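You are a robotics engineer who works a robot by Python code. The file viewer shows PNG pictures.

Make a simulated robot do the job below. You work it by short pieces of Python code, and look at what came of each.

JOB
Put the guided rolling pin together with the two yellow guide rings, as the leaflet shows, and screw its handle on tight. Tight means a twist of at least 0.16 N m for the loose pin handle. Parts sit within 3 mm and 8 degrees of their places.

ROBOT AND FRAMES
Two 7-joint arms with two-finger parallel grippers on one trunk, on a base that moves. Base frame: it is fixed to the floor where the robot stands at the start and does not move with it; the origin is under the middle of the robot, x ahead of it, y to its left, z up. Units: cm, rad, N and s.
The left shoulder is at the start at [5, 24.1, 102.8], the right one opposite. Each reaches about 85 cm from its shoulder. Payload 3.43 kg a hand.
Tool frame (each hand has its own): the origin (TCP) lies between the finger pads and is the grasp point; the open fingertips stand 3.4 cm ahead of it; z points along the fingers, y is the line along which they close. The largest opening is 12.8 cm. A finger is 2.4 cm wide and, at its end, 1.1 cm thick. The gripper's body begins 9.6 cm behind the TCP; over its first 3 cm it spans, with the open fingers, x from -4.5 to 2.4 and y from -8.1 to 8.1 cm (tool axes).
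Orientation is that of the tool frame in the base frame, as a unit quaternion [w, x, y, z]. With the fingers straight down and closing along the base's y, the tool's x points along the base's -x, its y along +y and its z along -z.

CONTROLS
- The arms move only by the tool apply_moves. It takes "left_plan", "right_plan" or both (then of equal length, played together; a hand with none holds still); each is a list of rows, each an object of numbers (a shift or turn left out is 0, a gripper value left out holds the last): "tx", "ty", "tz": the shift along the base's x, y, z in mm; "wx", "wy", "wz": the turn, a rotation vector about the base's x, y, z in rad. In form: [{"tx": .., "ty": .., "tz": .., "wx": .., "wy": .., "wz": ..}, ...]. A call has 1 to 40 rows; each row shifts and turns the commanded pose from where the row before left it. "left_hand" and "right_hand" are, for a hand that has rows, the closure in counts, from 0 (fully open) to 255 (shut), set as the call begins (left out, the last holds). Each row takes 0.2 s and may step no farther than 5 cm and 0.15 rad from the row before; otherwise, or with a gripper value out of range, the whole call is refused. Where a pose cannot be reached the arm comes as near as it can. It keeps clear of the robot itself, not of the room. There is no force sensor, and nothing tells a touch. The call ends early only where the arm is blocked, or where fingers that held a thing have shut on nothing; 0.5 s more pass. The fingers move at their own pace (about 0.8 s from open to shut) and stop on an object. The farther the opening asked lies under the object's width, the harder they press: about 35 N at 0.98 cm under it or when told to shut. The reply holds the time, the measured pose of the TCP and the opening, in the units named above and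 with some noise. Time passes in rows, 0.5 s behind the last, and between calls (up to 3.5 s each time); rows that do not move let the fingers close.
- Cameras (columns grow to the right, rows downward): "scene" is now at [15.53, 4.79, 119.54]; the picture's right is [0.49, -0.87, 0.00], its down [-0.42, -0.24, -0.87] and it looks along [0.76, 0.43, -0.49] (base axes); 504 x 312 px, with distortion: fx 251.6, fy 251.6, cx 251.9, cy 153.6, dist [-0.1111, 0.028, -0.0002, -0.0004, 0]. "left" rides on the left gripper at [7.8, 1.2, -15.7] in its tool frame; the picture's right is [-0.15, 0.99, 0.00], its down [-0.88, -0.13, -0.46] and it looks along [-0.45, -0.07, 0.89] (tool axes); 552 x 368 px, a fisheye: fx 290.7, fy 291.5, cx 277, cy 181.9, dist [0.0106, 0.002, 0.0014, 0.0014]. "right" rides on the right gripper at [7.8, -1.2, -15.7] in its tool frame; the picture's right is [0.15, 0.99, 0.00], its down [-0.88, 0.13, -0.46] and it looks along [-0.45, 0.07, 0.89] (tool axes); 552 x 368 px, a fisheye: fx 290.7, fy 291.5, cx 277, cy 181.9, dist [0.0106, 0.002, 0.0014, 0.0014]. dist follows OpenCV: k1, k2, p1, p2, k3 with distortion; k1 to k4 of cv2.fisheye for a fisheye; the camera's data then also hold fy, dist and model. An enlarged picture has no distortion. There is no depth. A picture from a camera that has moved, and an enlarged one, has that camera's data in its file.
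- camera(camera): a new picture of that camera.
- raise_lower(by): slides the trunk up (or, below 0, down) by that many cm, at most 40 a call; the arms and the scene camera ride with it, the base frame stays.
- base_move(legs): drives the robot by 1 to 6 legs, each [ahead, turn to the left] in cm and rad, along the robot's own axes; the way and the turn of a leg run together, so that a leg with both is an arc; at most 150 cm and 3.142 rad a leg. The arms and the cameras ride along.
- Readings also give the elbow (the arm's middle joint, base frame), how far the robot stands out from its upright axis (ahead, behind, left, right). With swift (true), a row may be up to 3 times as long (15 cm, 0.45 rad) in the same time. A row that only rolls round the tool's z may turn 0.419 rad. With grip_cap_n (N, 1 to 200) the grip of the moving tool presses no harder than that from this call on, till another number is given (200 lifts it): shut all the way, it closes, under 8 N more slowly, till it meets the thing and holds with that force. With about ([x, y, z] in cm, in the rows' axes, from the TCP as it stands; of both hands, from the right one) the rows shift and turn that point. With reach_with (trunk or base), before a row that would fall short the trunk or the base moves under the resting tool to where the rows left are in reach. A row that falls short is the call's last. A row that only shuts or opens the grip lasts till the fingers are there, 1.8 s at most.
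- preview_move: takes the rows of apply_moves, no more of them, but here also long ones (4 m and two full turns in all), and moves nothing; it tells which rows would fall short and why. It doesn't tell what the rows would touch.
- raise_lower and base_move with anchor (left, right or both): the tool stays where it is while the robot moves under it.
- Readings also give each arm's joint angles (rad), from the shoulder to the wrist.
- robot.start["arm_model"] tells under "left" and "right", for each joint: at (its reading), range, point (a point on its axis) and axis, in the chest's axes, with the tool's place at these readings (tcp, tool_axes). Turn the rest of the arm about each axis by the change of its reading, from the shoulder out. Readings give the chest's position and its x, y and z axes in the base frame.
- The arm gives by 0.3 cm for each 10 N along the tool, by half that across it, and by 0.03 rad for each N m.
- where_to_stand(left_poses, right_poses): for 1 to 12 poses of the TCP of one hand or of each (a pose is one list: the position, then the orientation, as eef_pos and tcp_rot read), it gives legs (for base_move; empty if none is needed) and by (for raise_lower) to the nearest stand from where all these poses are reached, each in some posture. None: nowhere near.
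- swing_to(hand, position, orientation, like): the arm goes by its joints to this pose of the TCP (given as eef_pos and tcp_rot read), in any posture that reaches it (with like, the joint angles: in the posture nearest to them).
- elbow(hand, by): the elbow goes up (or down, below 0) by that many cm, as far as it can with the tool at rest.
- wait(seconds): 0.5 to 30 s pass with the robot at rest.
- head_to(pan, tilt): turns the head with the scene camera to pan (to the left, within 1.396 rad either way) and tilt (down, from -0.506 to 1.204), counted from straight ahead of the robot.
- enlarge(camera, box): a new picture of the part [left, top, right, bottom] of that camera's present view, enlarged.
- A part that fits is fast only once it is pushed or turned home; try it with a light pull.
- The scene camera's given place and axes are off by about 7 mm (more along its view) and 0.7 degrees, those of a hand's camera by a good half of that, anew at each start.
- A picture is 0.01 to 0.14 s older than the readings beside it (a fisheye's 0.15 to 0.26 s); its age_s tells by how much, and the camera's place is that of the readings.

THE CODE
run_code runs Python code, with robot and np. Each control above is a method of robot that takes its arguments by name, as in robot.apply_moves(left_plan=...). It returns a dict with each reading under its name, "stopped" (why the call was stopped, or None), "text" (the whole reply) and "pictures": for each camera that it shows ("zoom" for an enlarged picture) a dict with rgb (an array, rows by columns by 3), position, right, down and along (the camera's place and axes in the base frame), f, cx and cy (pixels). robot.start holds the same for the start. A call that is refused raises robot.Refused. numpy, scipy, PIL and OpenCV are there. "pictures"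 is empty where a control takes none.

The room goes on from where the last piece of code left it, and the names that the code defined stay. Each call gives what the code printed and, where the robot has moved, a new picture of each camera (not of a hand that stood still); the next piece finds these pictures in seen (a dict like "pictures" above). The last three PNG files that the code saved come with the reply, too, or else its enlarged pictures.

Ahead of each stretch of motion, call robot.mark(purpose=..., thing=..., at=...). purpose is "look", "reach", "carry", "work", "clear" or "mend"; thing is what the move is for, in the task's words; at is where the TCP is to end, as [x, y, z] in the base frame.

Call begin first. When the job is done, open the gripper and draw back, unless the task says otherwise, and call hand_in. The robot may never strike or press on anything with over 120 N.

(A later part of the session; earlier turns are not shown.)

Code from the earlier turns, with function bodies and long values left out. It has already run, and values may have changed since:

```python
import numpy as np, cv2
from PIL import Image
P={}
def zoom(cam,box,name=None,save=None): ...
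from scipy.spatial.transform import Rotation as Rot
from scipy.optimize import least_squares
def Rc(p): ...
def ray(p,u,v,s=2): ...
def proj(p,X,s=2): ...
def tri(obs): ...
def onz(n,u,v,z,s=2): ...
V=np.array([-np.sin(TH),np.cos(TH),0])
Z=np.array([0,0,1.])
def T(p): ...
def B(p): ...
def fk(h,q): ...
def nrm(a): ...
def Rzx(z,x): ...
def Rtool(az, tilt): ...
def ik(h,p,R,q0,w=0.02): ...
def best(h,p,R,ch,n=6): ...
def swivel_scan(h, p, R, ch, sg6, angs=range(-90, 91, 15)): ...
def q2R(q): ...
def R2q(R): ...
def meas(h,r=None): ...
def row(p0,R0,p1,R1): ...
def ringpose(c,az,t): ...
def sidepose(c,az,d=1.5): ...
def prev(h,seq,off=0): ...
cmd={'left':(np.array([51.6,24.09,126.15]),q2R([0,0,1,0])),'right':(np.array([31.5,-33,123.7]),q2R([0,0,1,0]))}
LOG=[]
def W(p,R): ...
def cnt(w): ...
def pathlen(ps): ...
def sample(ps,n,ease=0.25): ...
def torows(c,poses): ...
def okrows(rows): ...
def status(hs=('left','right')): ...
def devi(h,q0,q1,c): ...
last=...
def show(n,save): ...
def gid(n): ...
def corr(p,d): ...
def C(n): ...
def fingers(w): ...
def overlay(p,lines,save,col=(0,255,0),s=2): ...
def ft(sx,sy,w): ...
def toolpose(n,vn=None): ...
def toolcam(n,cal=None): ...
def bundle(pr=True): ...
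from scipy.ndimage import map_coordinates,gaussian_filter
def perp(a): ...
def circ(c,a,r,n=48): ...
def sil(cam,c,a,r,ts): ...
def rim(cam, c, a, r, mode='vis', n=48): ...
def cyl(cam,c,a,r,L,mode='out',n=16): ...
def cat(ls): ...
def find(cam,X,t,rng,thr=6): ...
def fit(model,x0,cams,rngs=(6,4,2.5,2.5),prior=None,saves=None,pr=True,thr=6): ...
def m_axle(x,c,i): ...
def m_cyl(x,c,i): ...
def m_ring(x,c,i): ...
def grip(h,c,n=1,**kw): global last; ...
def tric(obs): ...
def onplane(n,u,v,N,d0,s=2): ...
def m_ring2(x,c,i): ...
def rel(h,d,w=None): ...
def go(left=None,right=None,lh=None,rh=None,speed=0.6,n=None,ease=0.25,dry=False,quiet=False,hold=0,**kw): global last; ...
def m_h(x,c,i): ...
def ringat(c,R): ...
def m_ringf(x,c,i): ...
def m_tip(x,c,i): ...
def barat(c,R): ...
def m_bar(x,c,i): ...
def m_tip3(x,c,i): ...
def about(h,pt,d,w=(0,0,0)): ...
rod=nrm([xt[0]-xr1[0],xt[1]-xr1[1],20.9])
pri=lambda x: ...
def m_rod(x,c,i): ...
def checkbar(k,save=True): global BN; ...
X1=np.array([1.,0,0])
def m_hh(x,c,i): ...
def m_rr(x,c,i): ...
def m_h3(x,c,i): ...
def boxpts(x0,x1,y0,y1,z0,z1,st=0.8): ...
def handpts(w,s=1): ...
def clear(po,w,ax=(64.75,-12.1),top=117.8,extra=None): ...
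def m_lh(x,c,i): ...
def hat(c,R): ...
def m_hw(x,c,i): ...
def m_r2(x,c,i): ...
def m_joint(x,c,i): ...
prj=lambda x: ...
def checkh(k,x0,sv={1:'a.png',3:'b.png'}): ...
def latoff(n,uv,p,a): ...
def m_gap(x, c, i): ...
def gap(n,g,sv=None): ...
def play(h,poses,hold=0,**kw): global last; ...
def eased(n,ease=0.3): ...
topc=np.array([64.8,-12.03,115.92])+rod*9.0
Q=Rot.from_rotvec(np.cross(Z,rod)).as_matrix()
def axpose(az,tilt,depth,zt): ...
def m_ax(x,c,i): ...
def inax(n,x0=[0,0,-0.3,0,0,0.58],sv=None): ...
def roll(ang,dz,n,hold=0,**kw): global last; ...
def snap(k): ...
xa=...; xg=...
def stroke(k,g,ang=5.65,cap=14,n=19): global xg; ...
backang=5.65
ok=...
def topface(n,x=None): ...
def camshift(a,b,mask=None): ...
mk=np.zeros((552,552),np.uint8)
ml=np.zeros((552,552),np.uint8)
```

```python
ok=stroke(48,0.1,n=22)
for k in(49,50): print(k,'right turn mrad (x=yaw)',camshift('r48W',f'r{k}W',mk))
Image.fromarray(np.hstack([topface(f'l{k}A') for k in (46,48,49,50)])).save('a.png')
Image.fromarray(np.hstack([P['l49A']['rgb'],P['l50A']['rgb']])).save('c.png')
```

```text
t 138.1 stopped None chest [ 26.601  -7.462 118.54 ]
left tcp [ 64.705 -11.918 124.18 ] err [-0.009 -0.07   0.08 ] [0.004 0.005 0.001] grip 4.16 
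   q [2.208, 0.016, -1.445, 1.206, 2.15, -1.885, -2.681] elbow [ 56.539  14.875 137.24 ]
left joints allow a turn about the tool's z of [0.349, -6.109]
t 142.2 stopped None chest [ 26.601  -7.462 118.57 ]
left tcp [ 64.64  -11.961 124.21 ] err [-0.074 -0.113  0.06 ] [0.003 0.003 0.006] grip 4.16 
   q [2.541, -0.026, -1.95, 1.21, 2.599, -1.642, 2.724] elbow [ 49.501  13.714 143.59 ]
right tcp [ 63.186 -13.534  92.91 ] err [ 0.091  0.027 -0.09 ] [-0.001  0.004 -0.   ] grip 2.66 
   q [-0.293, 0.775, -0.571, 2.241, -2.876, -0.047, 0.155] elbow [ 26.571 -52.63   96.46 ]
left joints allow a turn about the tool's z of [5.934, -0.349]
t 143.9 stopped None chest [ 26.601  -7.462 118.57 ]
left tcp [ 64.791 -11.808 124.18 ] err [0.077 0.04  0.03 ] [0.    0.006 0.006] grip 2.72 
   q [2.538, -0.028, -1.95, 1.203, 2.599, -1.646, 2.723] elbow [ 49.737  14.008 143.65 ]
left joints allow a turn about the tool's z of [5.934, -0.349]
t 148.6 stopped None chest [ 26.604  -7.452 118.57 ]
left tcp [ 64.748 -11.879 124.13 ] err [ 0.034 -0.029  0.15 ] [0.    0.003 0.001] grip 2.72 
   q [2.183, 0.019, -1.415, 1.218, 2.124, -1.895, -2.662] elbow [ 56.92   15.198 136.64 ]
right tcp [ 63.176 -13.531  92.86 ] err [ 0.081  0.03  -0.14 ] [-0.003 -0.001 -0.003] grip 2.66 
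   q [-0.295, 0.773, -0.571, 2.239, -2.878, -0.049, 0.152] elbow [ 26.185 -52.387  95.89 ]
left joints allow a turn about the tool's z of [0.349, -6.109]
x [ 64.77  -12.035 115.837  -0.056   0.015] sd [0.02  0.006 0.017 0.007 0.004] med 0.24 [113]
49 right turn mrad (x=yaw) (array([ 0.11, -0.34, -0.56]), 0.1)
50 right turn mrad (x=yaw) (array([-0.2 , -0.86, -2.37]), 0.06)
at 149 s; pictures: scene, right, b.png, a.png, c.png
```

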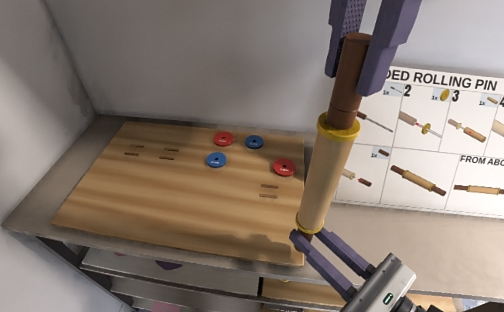

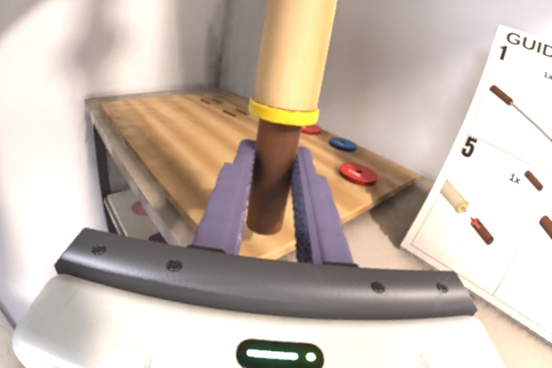

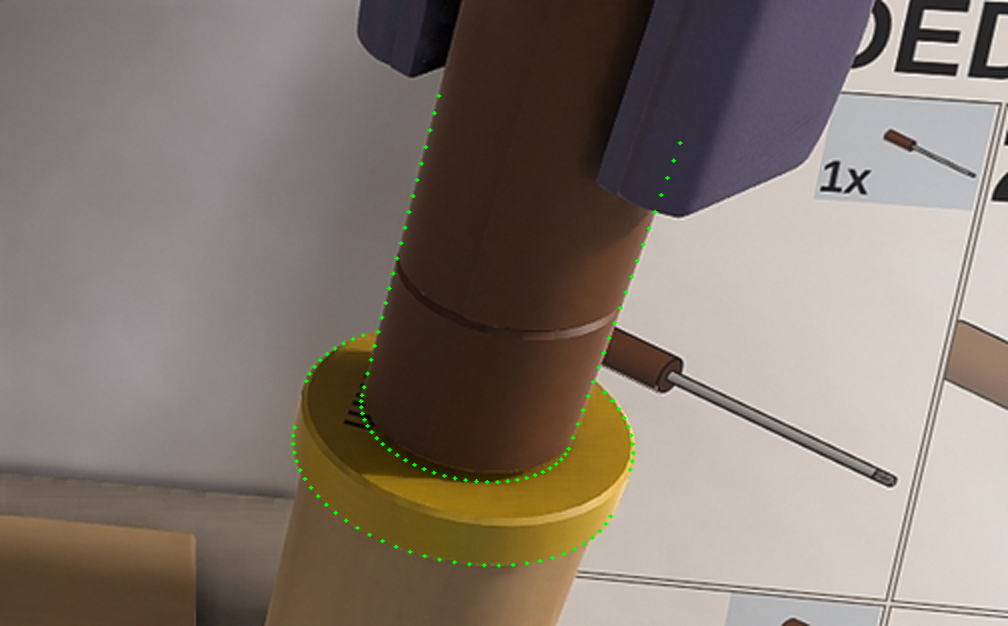

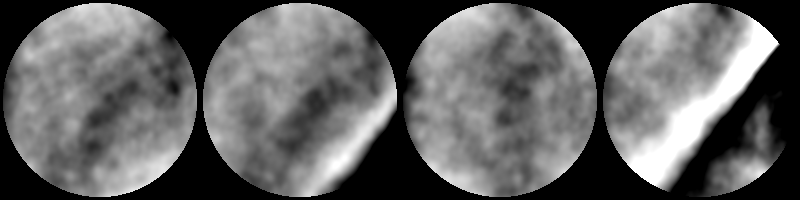

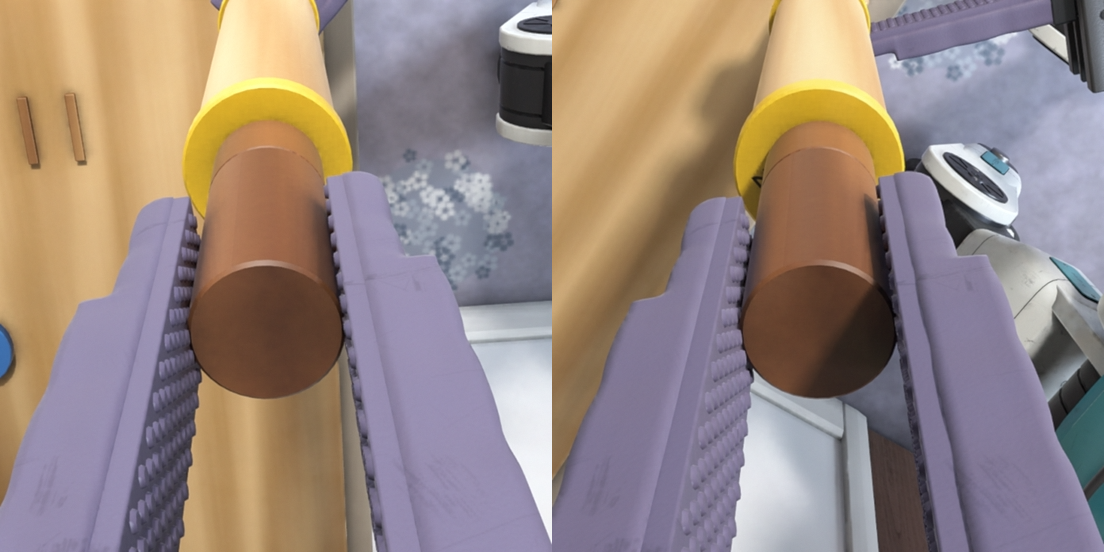

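```python
def gap2(n,g):
    c=C(n)
    x=fit(lambda x,c,i:[m for j,m in enumerate(m_gap(np.r_[x[:3],g,x[3]],c,i)) if j!=1],[64.78,-12.04,115.88,0.015],[c],rngs=(12,8,5,3,2),pr=False)
    im=gaussian_filter(c['rgb'].astype(float).sum(2),0.6);hs=np.arange(1.9,3.2,0.005);pr=[]
    dv=nrm((c['position']-B(x[:3]))*[1,1,0]);e=np.cross(Z,dv);an=np.radians(np.linspace(15,60,40))
    for h in hs:
        X=B(x[:3]+[0,x[3],0]+rod*h)+1.38*(np.outer(np.cos(an),dv)+np.outer(np.sin(an),e));uv=proj(c,X,1);pr.append(map_coordinates(im,[uv[:,1],uv[:,0]],order=1).mean())
    pr=np.array(pr);w=np.maximum(pr-(pr.max()+np.median(pr))/2,0);return round(float((w*hs).sum()/w.sum()),3)
for k,g in((37,.6),(38,.6),(39,.58),(40,.58),(41,.46),(42,.46),(44,.34),(45,.34),(47,.21),(48,.21),(49,.21),(50,.1)): print(k,gap2(f's{k}t',g))
zoom('scene',[312,95,368,145],'s50z','a.png')
```

```text
37 2.846
38 2.832
39 2.817
40 2.814
41 2.692
42 2.701
44 2.567
45 2.579
47 2.443
48 2.464
49 2.453
50 2.326
at 149 s; pictures: a.png
```

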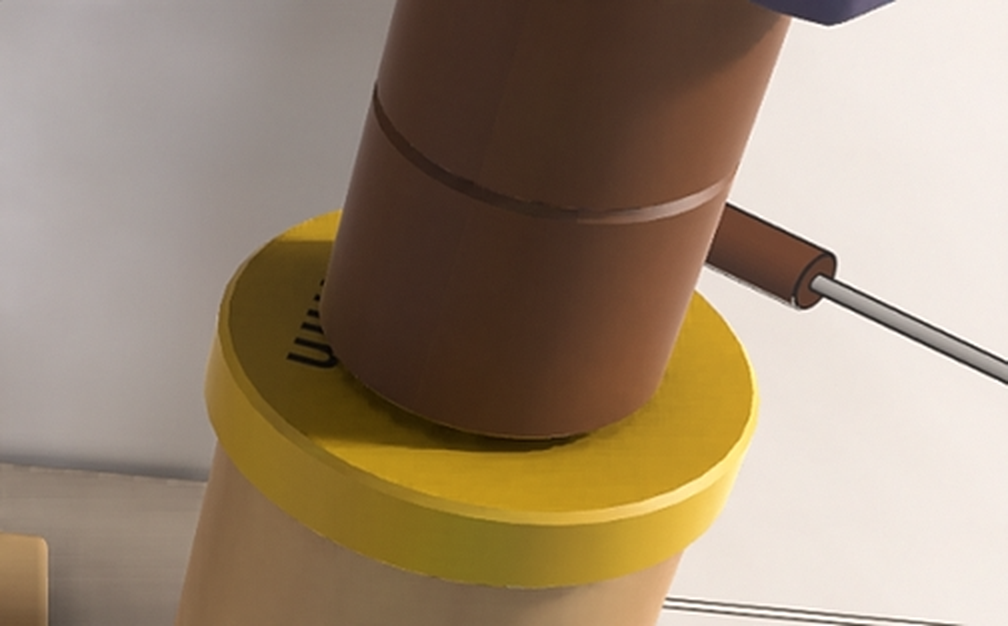

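```python
grip('left',cnt(4.2));snap(51)
assert last['left_grip_width']>3.9
roll(-5.65,-0.05,18)
robot.mark(purpose='work',thing='the loose pin handle: tighten it',at=list(cmd['left'][0]-[0,0,0.1]))
grip('left',255,n=2,grip_cap_n=14);snap(52)
print('start',gap2('s52t',0.1),camshift('r51W','r52W',mk))
k=52;turned=0
while turned<5.5:
    k+=1;ok=roll(1.4,0.035,7,hold=1);turned+=1.4;snap(k)
    g=gap2(f's{k}t',0.07);g0=gap2(f's{k-1}t',0.07);yaw=camshift('r52W',f'r{k}W',mk);print('>>>',k,turned,g,yaw)
    if not ok or abs(yaw[0][0])>2.5 or g0-g<0.01: break
Image.fromarray(np.hstack([topface(f'l{j}A') for j in range(51,k+1)])).save('a.png')
zoom('scene',[312,95,368,145],f's{k}z','b.png')
```

```text
t 149.4 stopped None chest [ 26.601  -7.462 118.57 ]
left tcp [ 64.879 -11.929 123.83 ] err [ 0.165 -0.08  -0.15 ] [0.003 0.008 0.001] grip 4.19 
   q [2.18, 0.019, -1.415, 1.218, 2.121, -1.895, -2.665] elbow [ 57.005  14.963 136.78 ]
left joints allow a turn about the tool's z of [0.349, -6.109]
t 153.5 stopped None chest [ 26.611  -7.464 118.55 ]
left tcp [ 64.832 -11.81  123.92 ] err [ 0.118  0.039 -0.11 ] [ 0.005 -0.     0.009] grip 4.19 
   q [2.545, -0.024, -1.957, 1.222, 2.601, -1.634, 2.724] elbow [ 49.56  14.01 143.85]
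right tcp [ 63.211 -13.552  92.9  ] err [ 0.117  0.008 -0.1  ] [-0.002  0.004 -0.002] grip 2.66 
   q [-0.293, 0.775, -0.569, 2.241, -2.876, -0.047, 0.155] elbow [ 26.619 -52.404  95.77 ]
left joints allow a turn about the tool's z of [5.934, -0.349]
t 155.0 stopped None chest [ 26.601  -7.462 118.55 ]
left tcp [ 64.785 -11.827 123.91 ] err [ 0.071  0.022 -0.12 ] [0.006 0.005 0.006] grip 2.71 
   q [2.543, -0.024, -1.955, 1.218, 2.602, -1.637, 2.724] elbow [ 49.708  14.016 143.68 ]
left joints allow a turn about the tool's z of [5.934, -0.349]
start 2.297 (array([-0.21, -2.7 ,  0.91]), 0.03)
t 157.0 stopped None chest [ 26.601  -7.462 118.56 ]
left tcp [ 64.849 -11.857 123.91 ] err [ 0.135 -0.008 -0.085] [0.002 0.001 0.005] grip 2.66 
   q [2.367, 0.024, -1.686, 1.223, 2.353, -1.745, 1.475] elbow [ 53.226  15.293 140.49 ]
right tcp [ 63.208 -13.562  92.92 ] err [ 0.114 -0.001 -0.08 ] [-0.003  0.001 -0.007] grip 2.66 
   q [-0.298, 0.77, -0.565, 2.241, -2.878, -0.045, 0.152] elbow [ 26.153 -52.492  96.11 ]
left joints allow a turn about the tool's z of [4.538, -1.745]
>>> 53 1.4 2.272 (array([-2.73, -0.44, -0.48]), 0.17)
at 157 s; pictures: scene, right, left, a.png, b.png
```

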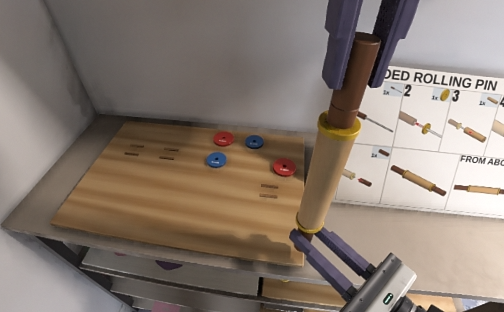

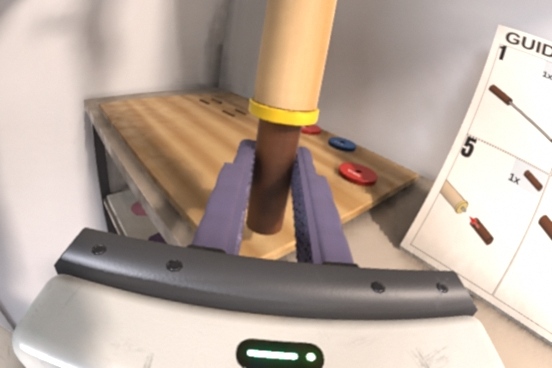

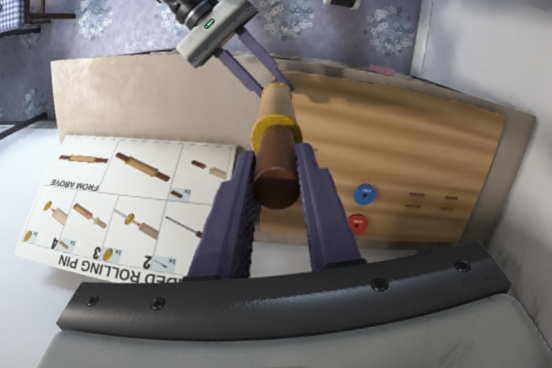

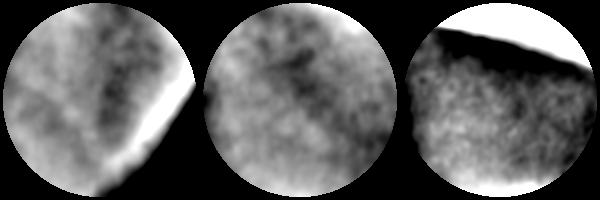

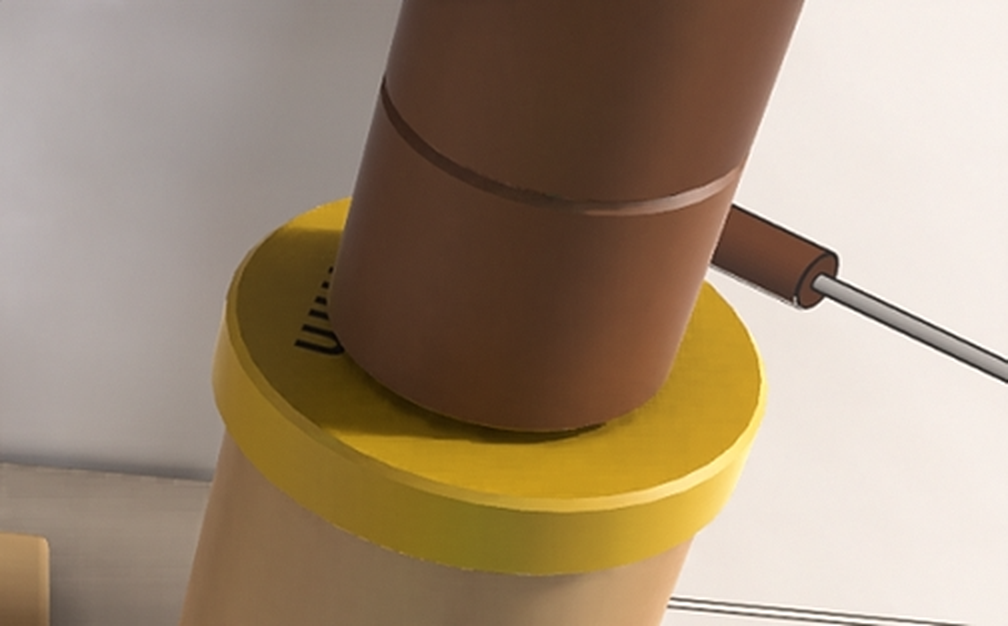

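```python
ok=roll(0.6,0.01,5);turned+=0.6;snap(54)
print('>>>',turned,gap2('s54t',0.05),camshift('r52W','r54W',mk),camshift('r51W','r54W',mk))
for k in(48,49,50,51,52,53,54):
    R=toolpose(f'r{k}W')[1];print(k,'right by readings',np.round(Rot.from_matrix(toolpose('r51W')[1].T@R).as_rotvec()*1000,1),T(toolpose(f'r{k}W')[0]))
zoom('scene',[312,95,368,145],'s54z','b.png');zoom('scene',[320,15,400,130],'s54h','a.png')
Image.fromarray(np.hstack([P['l53A']['rgb'],P['l54A']['rgb']])).save('c.png')
```

```text
t 158.5 stopped None chest [ 26.683  -7.57  118.64 ]
left tcp [ 64.744 -11.825 123.93 ] err [ 0.03   0.024 -0.055] [-0.    -0.002  0.006] grip 2.71 
   q [2.288, 0.031, -1.571, 1.229, 2.251, -1.799, 0.932] elbow [ 55.032  15.42  138.92 ]
right tcp [ 63.202 -13.549  92.89 ] err [ 0.107  0.011 -0.11 ] [-0.002  0.004 -0.002] grip 2.66 
   q [-0.295, 0.771, -0.569, 2.239, -2.876, -0.047, 0.154] elbow [ 26.541 -52.454  96.22 ]
left joints allow a turn about the tool's z of [4.014, -2.443]
>>> 2.0 2.272 (array([-1.9 , -1.13,  0.91]), 0.07) (array([-2.11, -3.88,  1.78]), 0.08)
48 right by readings [-1.8 -3.7  1. ] [ 63.34  -13.653  92.872]
49 right by readings [-1.7 -3.8 -0. ] [ 63.345 -13.658  92.852]
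50 right by readings [-1.6 -2.4 -2.7] [ 63.337 -13.654  92.777]
51 right by readings [0. 0. 0.] [ 63.265 -13.571  92.881]
52 right by readings [ 0.1 -1.2 -1. ] [ 63.254 -13.579  92.813]
53 right by readings [-4.1 -2.6 -1.6] [ 63.21  -13.644  92.812]
54 right by readings [-1.4 -3.1  0.7] [ 63.222 -13.589  92.902]
at 159 s; pictures: scene, right, left, b.png, a.png, c.png
```

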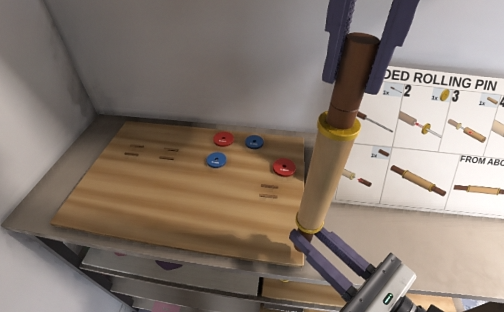

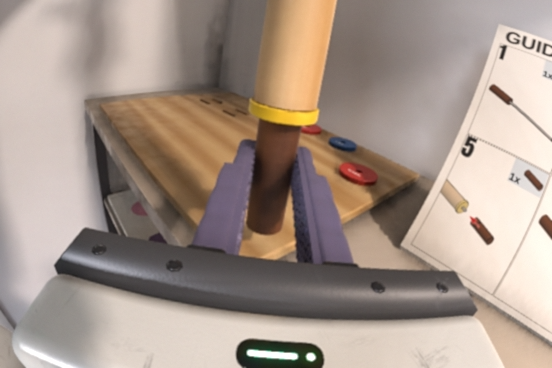

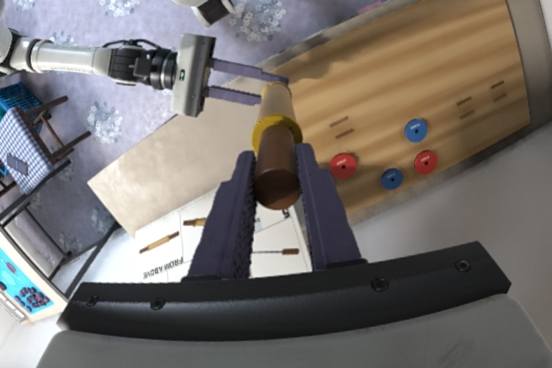

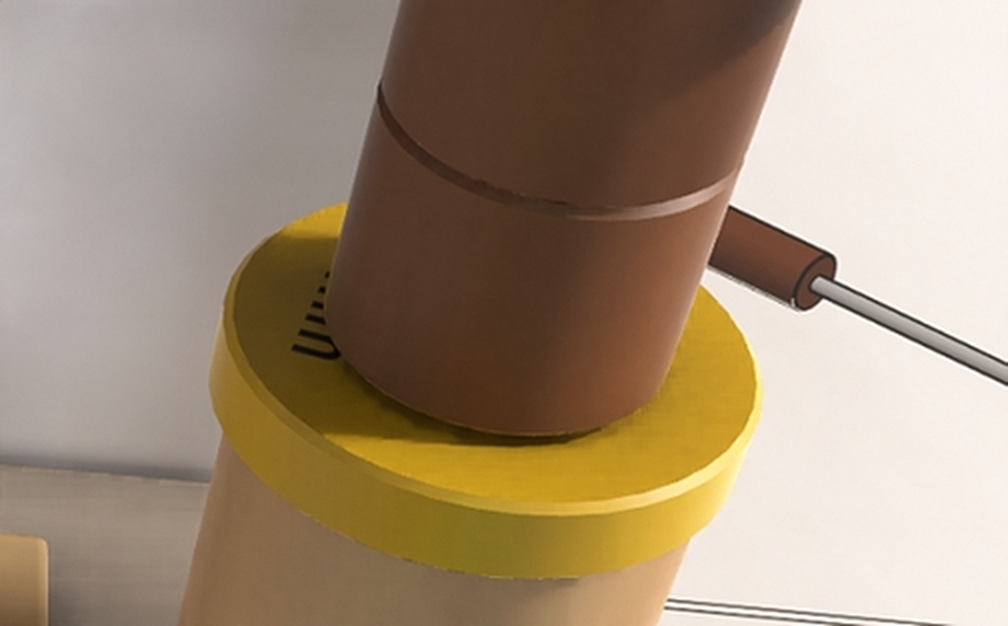

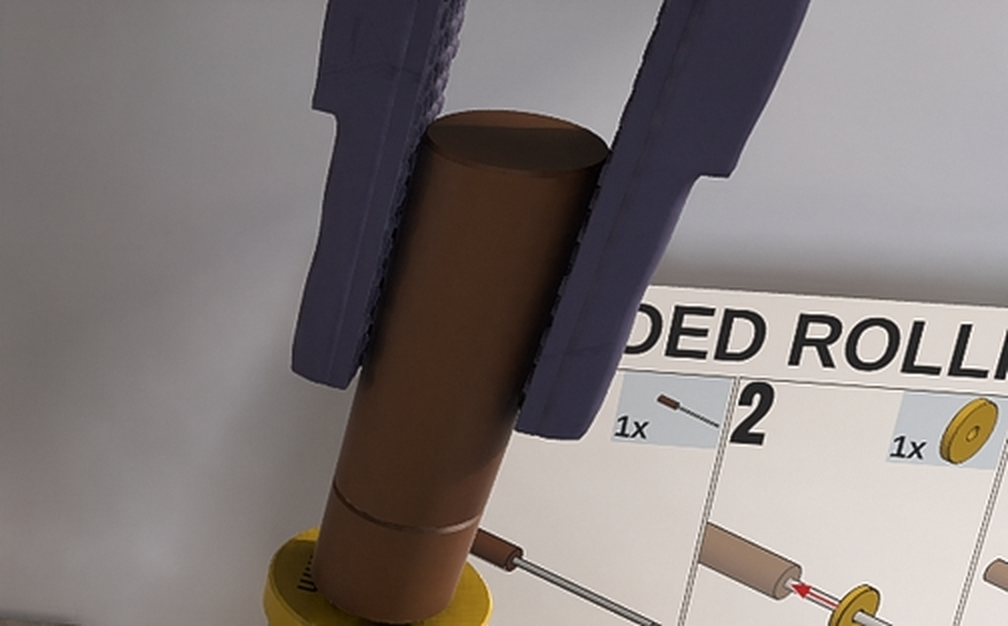

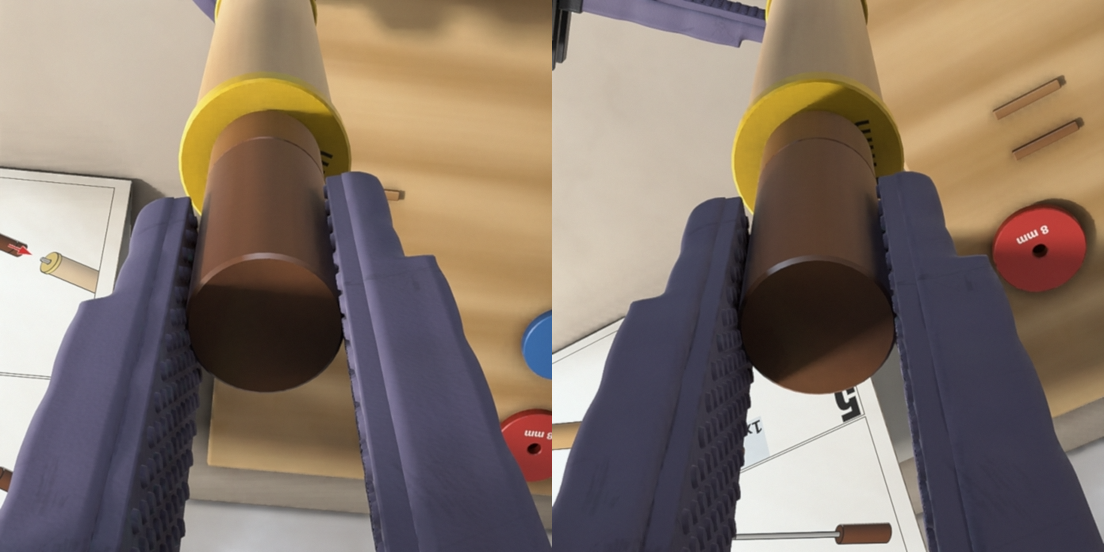

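```python
def roll2(ang,n,lead=0,**kw):
    global last
    p,R=cmd['left'];z=R[:,2]*ang/n
    last=robot.apply_moves(left_plan=[{'tx':0}]*lead+[dict(wx=float(z[0]),wy=float(z[1]),wz=float(z[2]))]*n,**kw);LOG.append(last)
    cmd['left']=(p,Rot.from_rotvec(z*n).as_matrix()@R) if not last['stopped'] else meas('left');status()
roll2(0.4,6,lead=2,left_hand=255,grip_cap_n=25);turned+=0.4;snap(55)
print('>>>',turned,gap2('s55t',0.05),camshift('r52W','r55W',mk),camshift('r51W','r55W',mk))
print('right by readings',np.round(Rot.from_matrix(toolpose('r51W')[1].T@toolpose('r55W')[1]).as_rotvec()*1000,1))
zoom('scene',[312,95,368,145],'s55z','b.png');zoom('scene',[320,15,400,130],'s55h')
def unwrap(c,p,a,h0,h1,r=1.4):
    dv=c['position']-p;dv=nrm(dv-a*(dv@a));e=np.cross(a,dv);A,H=np.meshgrid(np.radians(np.linspace(-70,70,280)),np.linspace(h1,h0,160))
    X=p+np.outer(H.ravel(),a)+r*(np.outer(np.cos(A.ravel()),dv)+np.outer(np.sin(A.ravel()),e));uv=proj(c,X,1)
    im=np.log(1+map_coordinates(c['rgb'][...,0].astype(float),[uv[:,1],uv[:,0]],order=1).reshape(A.shape));im=gaussian_filter(im,(6,1.5))
    return np.clip(128+(im-gaussian_filter(im,(6,20)))*2500,0,255).astype(np.uint8)
Image.fromarray(np.vstack([np.hstack([unwrap(C(f's{k}t'),B([64.78,-12.03,115.9]),B(rod),0.3,4.3) for k in(52,53,54,55)]),np.hstack([unwrap(toolcam(f'r{k}A'),np.array([3.5,0,2.1]),X1,-8,-0.8) for k in(52,53,54,55)])])).save('a.png')
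```

```text
t 160.6 stopped None chest [ 26.689  -7.583 118.65 ]
left tcp [ 64.77  -11.844 123.93 ] err [ 0.055  0.006 -0.055] [-0.004 -0.     0.017] grip 2.68 
   q [2.25, 0.031, -1.513, 1.229, 2.204, -1.831, 0.562] elbow [ 55.788  15.533 138.21 ]
right tcp [ 63.23  -13.558  92.89 ] err [ 0.136  0.002 -0.11 ] [-0.001  0.003 -0.007] grip 2.66 
   q [-0.304, 0.763, -0.562, 2.241, -2.88, -0.042, 0.15] elbow [ 26.456 -52.219  96.01 ]
left joints allow a turn about the tool's z of [3.665, -2.793]
>>> 2.4 2.27 (array([-6.56,  0.69,  1.6 ]), 0.17) (array([-6.76, -1.97,  2.46]), 0.17)
right by readings [-10.1  -4.4   1.8]
at 161 s; pictures: scene, right, left, b.png, a.png
```

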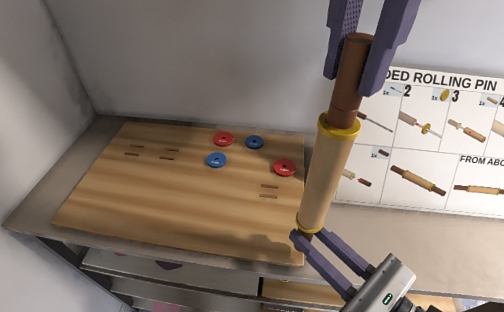

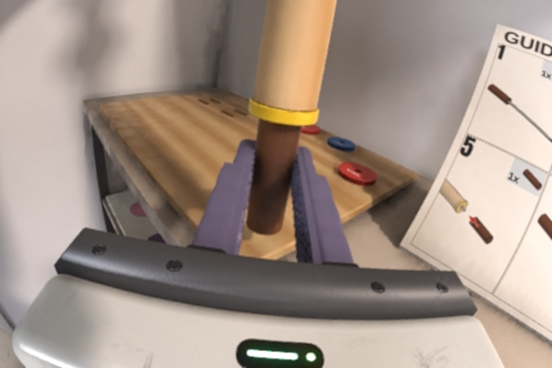

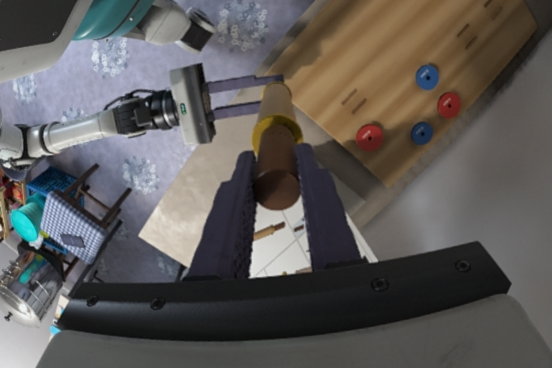

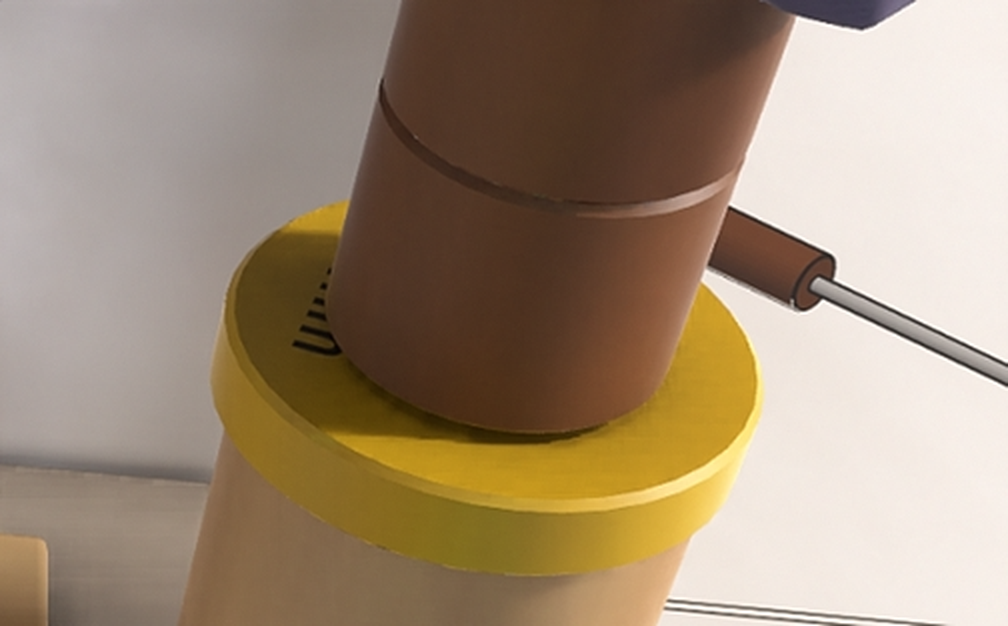

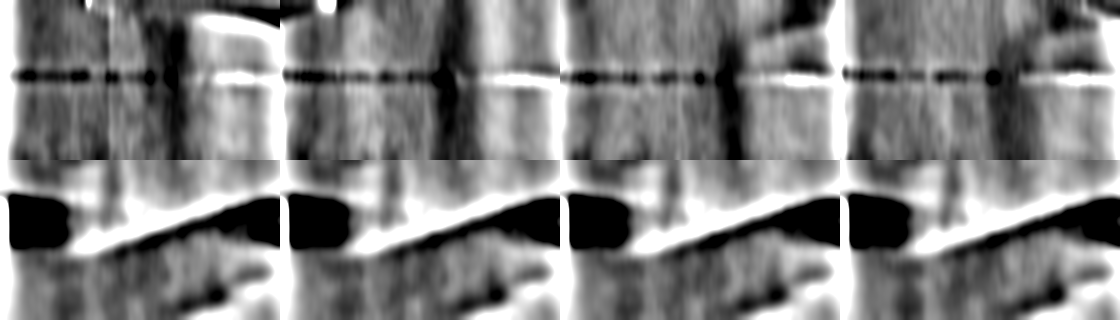

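```python
roll2(0.3,5);turned+=0.3;snap(56)
print('>>>',turned,gap2('s56t',0.05),camshift('r52W','r56W',mk),camshift('r51W','r56W',mk))
print('right by readings',np.round(Rot.from_matrix(toolpose('r51W')[1].T@toolpose('r56W')[1]).as_rotvec()*1000,1))
zoom('scene',[312,95,368,145],'s56z','b.png');zoom('scene',[320,15,400,130],'s56h')
Image.fromarray(np.vstack([np.hstack([unwrap(C(f's{k}z'),B([64.78,-12.03,115.9]),B(rod),0.3,2.1) for k in(53,54,55,56)]),np.hstack([unwrap(toolcam(f'r{k}A'),np.array([3.5,0,2.1]),X1,-8,-0.8) for k in(53,54,55,56)])])).save('a.png')
Image.fromarray(np.hstack([topface(f'l{j}A') for j in range(52,57)])).save('c.png')
```

```text
t 162.0 stopped None chest [ 26.686  -7.561 118.65 ]
left tcp [ 64.721 -11.797 123.95 ] err [ 0.007  0.052 -0.035] [-0.013  0.001  0.002] grip 2.67 
   q [2.206, 0.033, -1.449, 1.234, 2.152, -1.862, 0.279] elbow [ 56.613  15.699 137.23 ]
right tcp [ 63.214 -13.543  92.91 ] err [ 0.119  0.018 -0.09 ] [-0.001  0.003 -0.003] grip 2.66 
   q [-0.295, 0.771, -0.569, 2.239, -2.876, -0.047, 0.154] elbow [ 26.55  -52.289  96.12 ]
left joints allow a turn about the tool's z of [3.316, -3.142]
>>> 2.6999999999999997 2.27 (array([-2.84, -0.06,  0.53]), 0.08) (array([-3.06, -2.79,  1.42]), 0.1)
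right by readings [-3.6 -2.8 -0.7]
at 162 s; pictures: scene, right, left, b.png, a.png, c.png
```

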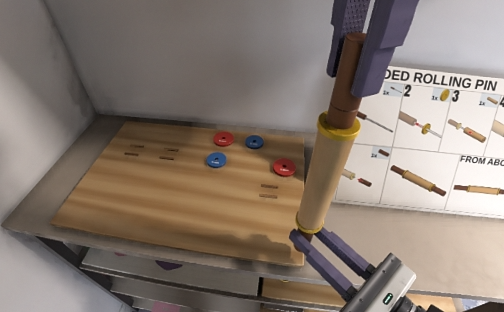

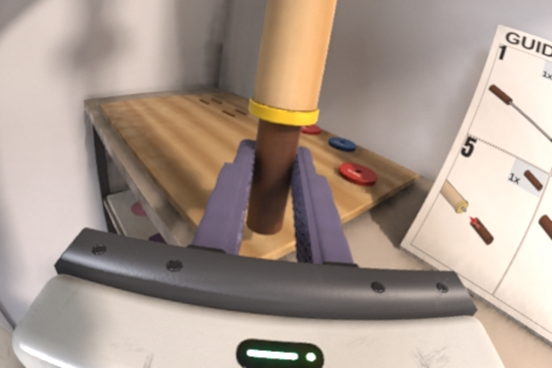

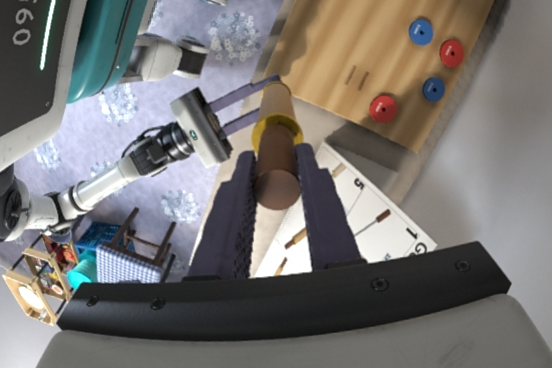

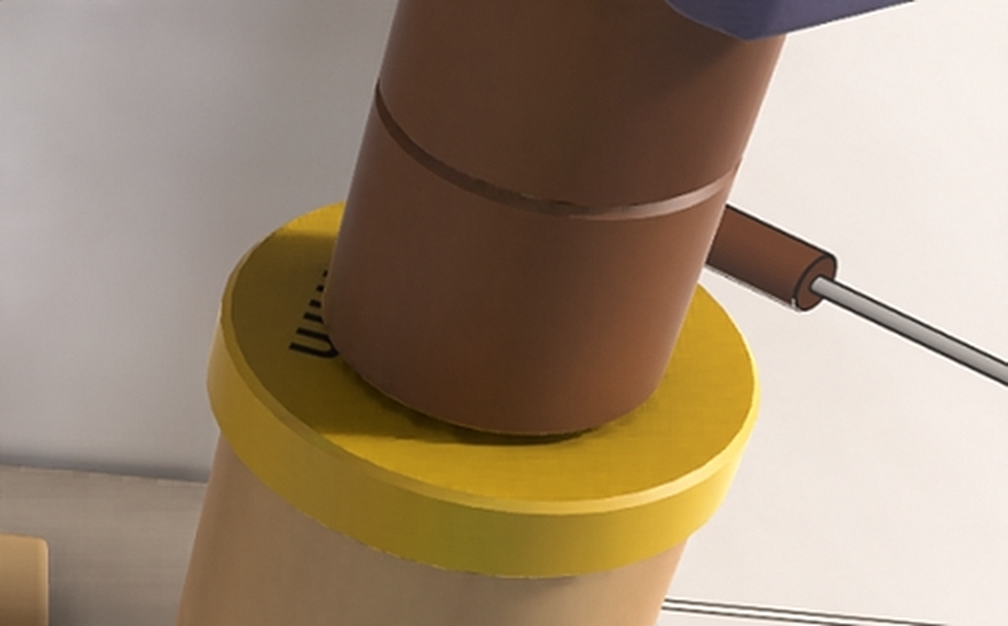

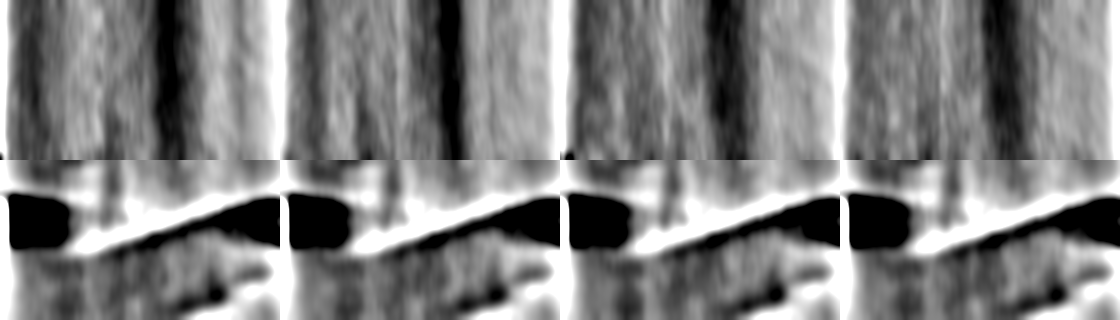

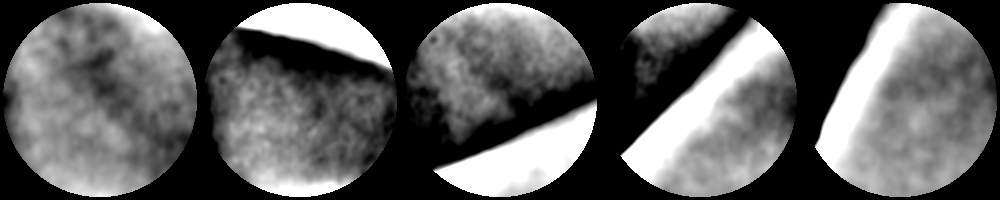

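```python
# 6-DOF check of the right hand's twist, with the depths of leaflet and board
Lb,Lt=B([77.43,-19.18,84.38]),B([91.54,-18.65,110.69]);Ln=nrm(np.cross(Lt-Lb,V))
def cam6(a,b):
    A=cv2.cvtColor(P[a]['rgb'],cv2.COLOR_RGB2GRAY);Bm=cv2.cvtColor(P[b]['rgb'],cv2.COLOR_RGB2GRAY);m=np.zeros((552,552),np.uint8);m[:410,190:]=255;m[235:325,15:100]=255
    p0=cv2.goodFeaturesToTrack(A,200,0.01,6,mask=m);p1,st,_=cv2.calcOpticalFlowPyrLK(A,Bm,p0,None,winSize=(17,17),maxLevel=3);p0,p1=p0[st==1],p1[st==1]
    X=np.array([onplane(a,*q,Ln,Lb@Ln,1) if q[0]>150 else onplane(a,*q,Z,86,1) for q in p0]);p,R=toolpose(a);X=(X-p)@R
    s=least_squares(lambda x:(proj(toolcam(b),Rot.from_rotvec(-x[:3]).apply(X-x[3:]),1)-p1).ravel(),np.zeros(6),loss='cauchy',f_scale=0.1,x_scale=[1e-3]*3+[.03]*3)
    return np.round(s.x[:3]*1000,1),np.round(s.x[3:]*10,2)
for k in range(50,57):print(k,cam6('r51W',f'r{k}W'))
robot.mark(purpose='work',thing='the loose pin handle: light pull to check it',at=list(cmd['left'][0]+[0,0,0.35]))
go(left=[rel('left',rod*0.35)],n=2,hold=1);snap(57);status(['right'])
print('pull',gap2('s57t',0.05),cam6('r56W','r57W'))
def lowpose(az,tilt,depth,zt):
    R=Q@Rtool(az,tilt)@Rot.from_rotvec([0,0,np.pi]).as_matrix();return W(topc-rod*depth-zt*R[:,2],R)
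topc=np.array([64.78,-12.04,115.9])+rod*8.45
path=[lowpose(-85,40,5,1.9),lowpose(-92,90,18.3,1.5)]
po=go(left=path,dry=True,speed=0.58,ease=0.3)['left'];clear(po,6.8,ax=topc[:2],top=topc[2])
zr=T(cmd['right'][1][:,2])
for d in(-6*zr,[-1,-7,0],-6*zr+[0,0,2]):print(d,prev('right',[rel('right',d)]))
```

```text
50 (array([-0.9, -1.6, -2.7]), array([-1.5 ,  0.13, -0.32]))
51 (array([-0.,  0., -0.]), array([-0., -0.,  0.]))
52 (array([-0.3, -1.6, -0.5]), array([-0.89,  0.12, -0.07]))
53 (array([-3.4, -2.4, -0.2]), array([-0.78,  0.24, -0.33]))
54 (array([-1.8, -2.8,  0.9]), array([-0.95,  0.17, -0.42]))
55 (array([-10.4,  -2.2,   0.4]), array([-0.95,  0.07,  0.  ]))
56 (array([-3.6, -1.7, -0.1]), array([-0.96,  0.23, -0.24]))
t 162.8 stopped None chest [ 26.68  -7.58 118.65]
left tcp [ 64.863 -11.914 124.13 ] err [ 0.15  -0.068 -0.205] [-0.01   0.001  0.004] grip 2.67 
   q [2.208, 0.028, -1.447, 1.225, 2.152, -1.868, 0.276] elbow [ 56.605  15.503 137.62 ]
left joints allow a turn about the tool's z of [3.316, -3.142]
t 162.8 stopped None chest [ 26.68  -7.58 118.65]
right tcp [ 63.249 -13.396  93.14 ] err [0.154 0.164 0.14 ] [ 0.001  0.002 -0.002] grip 2.66 
   q [-0.293, 0.773, -0.569, 2.243, -2.875, -0.045, 0.155] elbow [ 26.621 -52.499  96.02 ]
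left joints allow a turn about the tool's z of [3.316, -3.142]
pull 2.269 (array([4.7, 0.8, 1.9]), array([ 1.91, -0.32,  0.15]))
20 every row is in reach
f pin [2.  1.9 1.9 1.8 1.9 2.  1.2 1.2 1.2 1.2] shelf 10.6
b pin [9.6 9.4 9.  8.1 7.1 6.3 6.7 8.  8.5 8.7] shelf 6.6
c pin [15.7 15.6 15.3 14.8 14.6 15.1 16.  15.1 14.5 14.1] shelf 14.2
w pin [18.4 18.4 18.  17.2 16.  14.8 14.2 16.1 16.6 17.1] shelf 9.3
[-4.015 -4.459 -0.   ] every row is in reach
[-1, -7, 0] every row is in reach
[-4.015 -4.459  2.   ] every row is in reach
at 163 s; pictures: scene, right, 393_zoom.png, 394_zoom.png, 395_zoom.png
```

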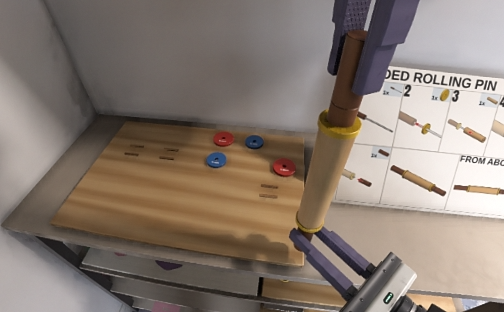

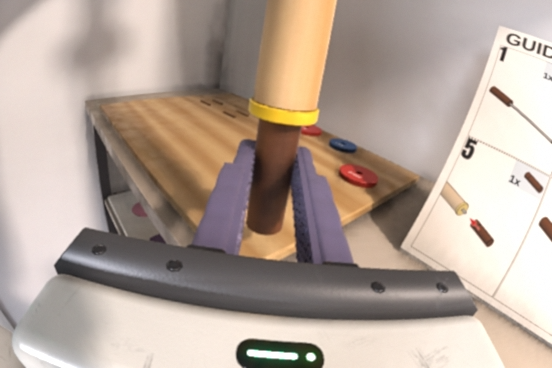

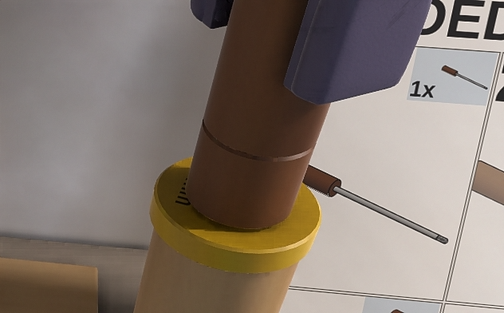

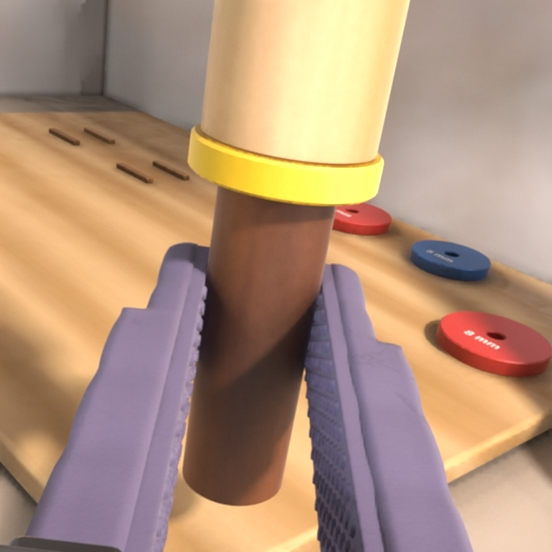

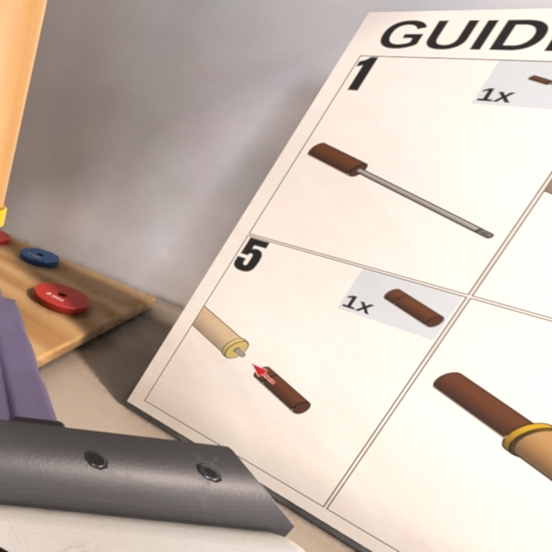

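```python
path=[lowpose(-85,40,5,1.9),lowpose(-92,90,18.3,1.65)]
robot.mark(purpose='reach',thing='the finished rolling pin, by its barrel',at=list(path[-1][0]))
grip('left',cnt(6.8),grip_cap_n=200)
if last['left_grip_width']>6.5 and go(left=path,speed=0.55,ease=0.3,hold=1):
    zoom('left',[150,0,410,285],'l58A','a.png');zoom('scene',[240,20,400,250],'s58B','b.png');zoom('scene',[300,70,385,150],'s58t');print(gap2('s58t',0.05))
    x=fit(lambda x,c,i:[sil(c,np.array([0,x[0],x[1]]),nrm([1,x[2],x[3]]),2.0,np.r_[np.linspace(-7,-3,10),np.linspace(2,8.5,14)])],[0,1.65,0,0],[toolcam('l58A')],rngs=(10,6,3,2))
```

```text
t 163.8 stopped None chest [ 26.689  -7.583 118.65 ]
left tcp [ 64.787 -11.891 124.34 ] err [ 0.074 -0.045  0.005] [-0.004 -0.001  0.002] grip 6.76 
   q [2.213, 0.023, -1.447, 1.216, 2.15, -1.876, 0.274] elbow [ 56.315  15.341 137.35 ]
left joints allow a turn about the tool's z of [3.316, -3.142]
t 168.3 stopped None chest [ 26.683  -7.57  118.59 ]
left tcp [ 64.988 -10.687 105.98 ] err [ 0.119 -0.197 -0.054] [-0.004  0.011  0.006] grip 6.76 
   q [0.67, 0.74, -0.908, 1.986, 2.306, -0.661, -1.244] elbow [ 47.636  36.529 100.84 ]
left joints allow a turn about the tool's z of [1.92, -4.712]
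2.27
x [-0.27   1.542 -0.003  0.002] sd [0.004 0.025 0.001 0.004] med 0.01 [48]
at 168 s; pictures: scene, right, left, a.png, b.png
```

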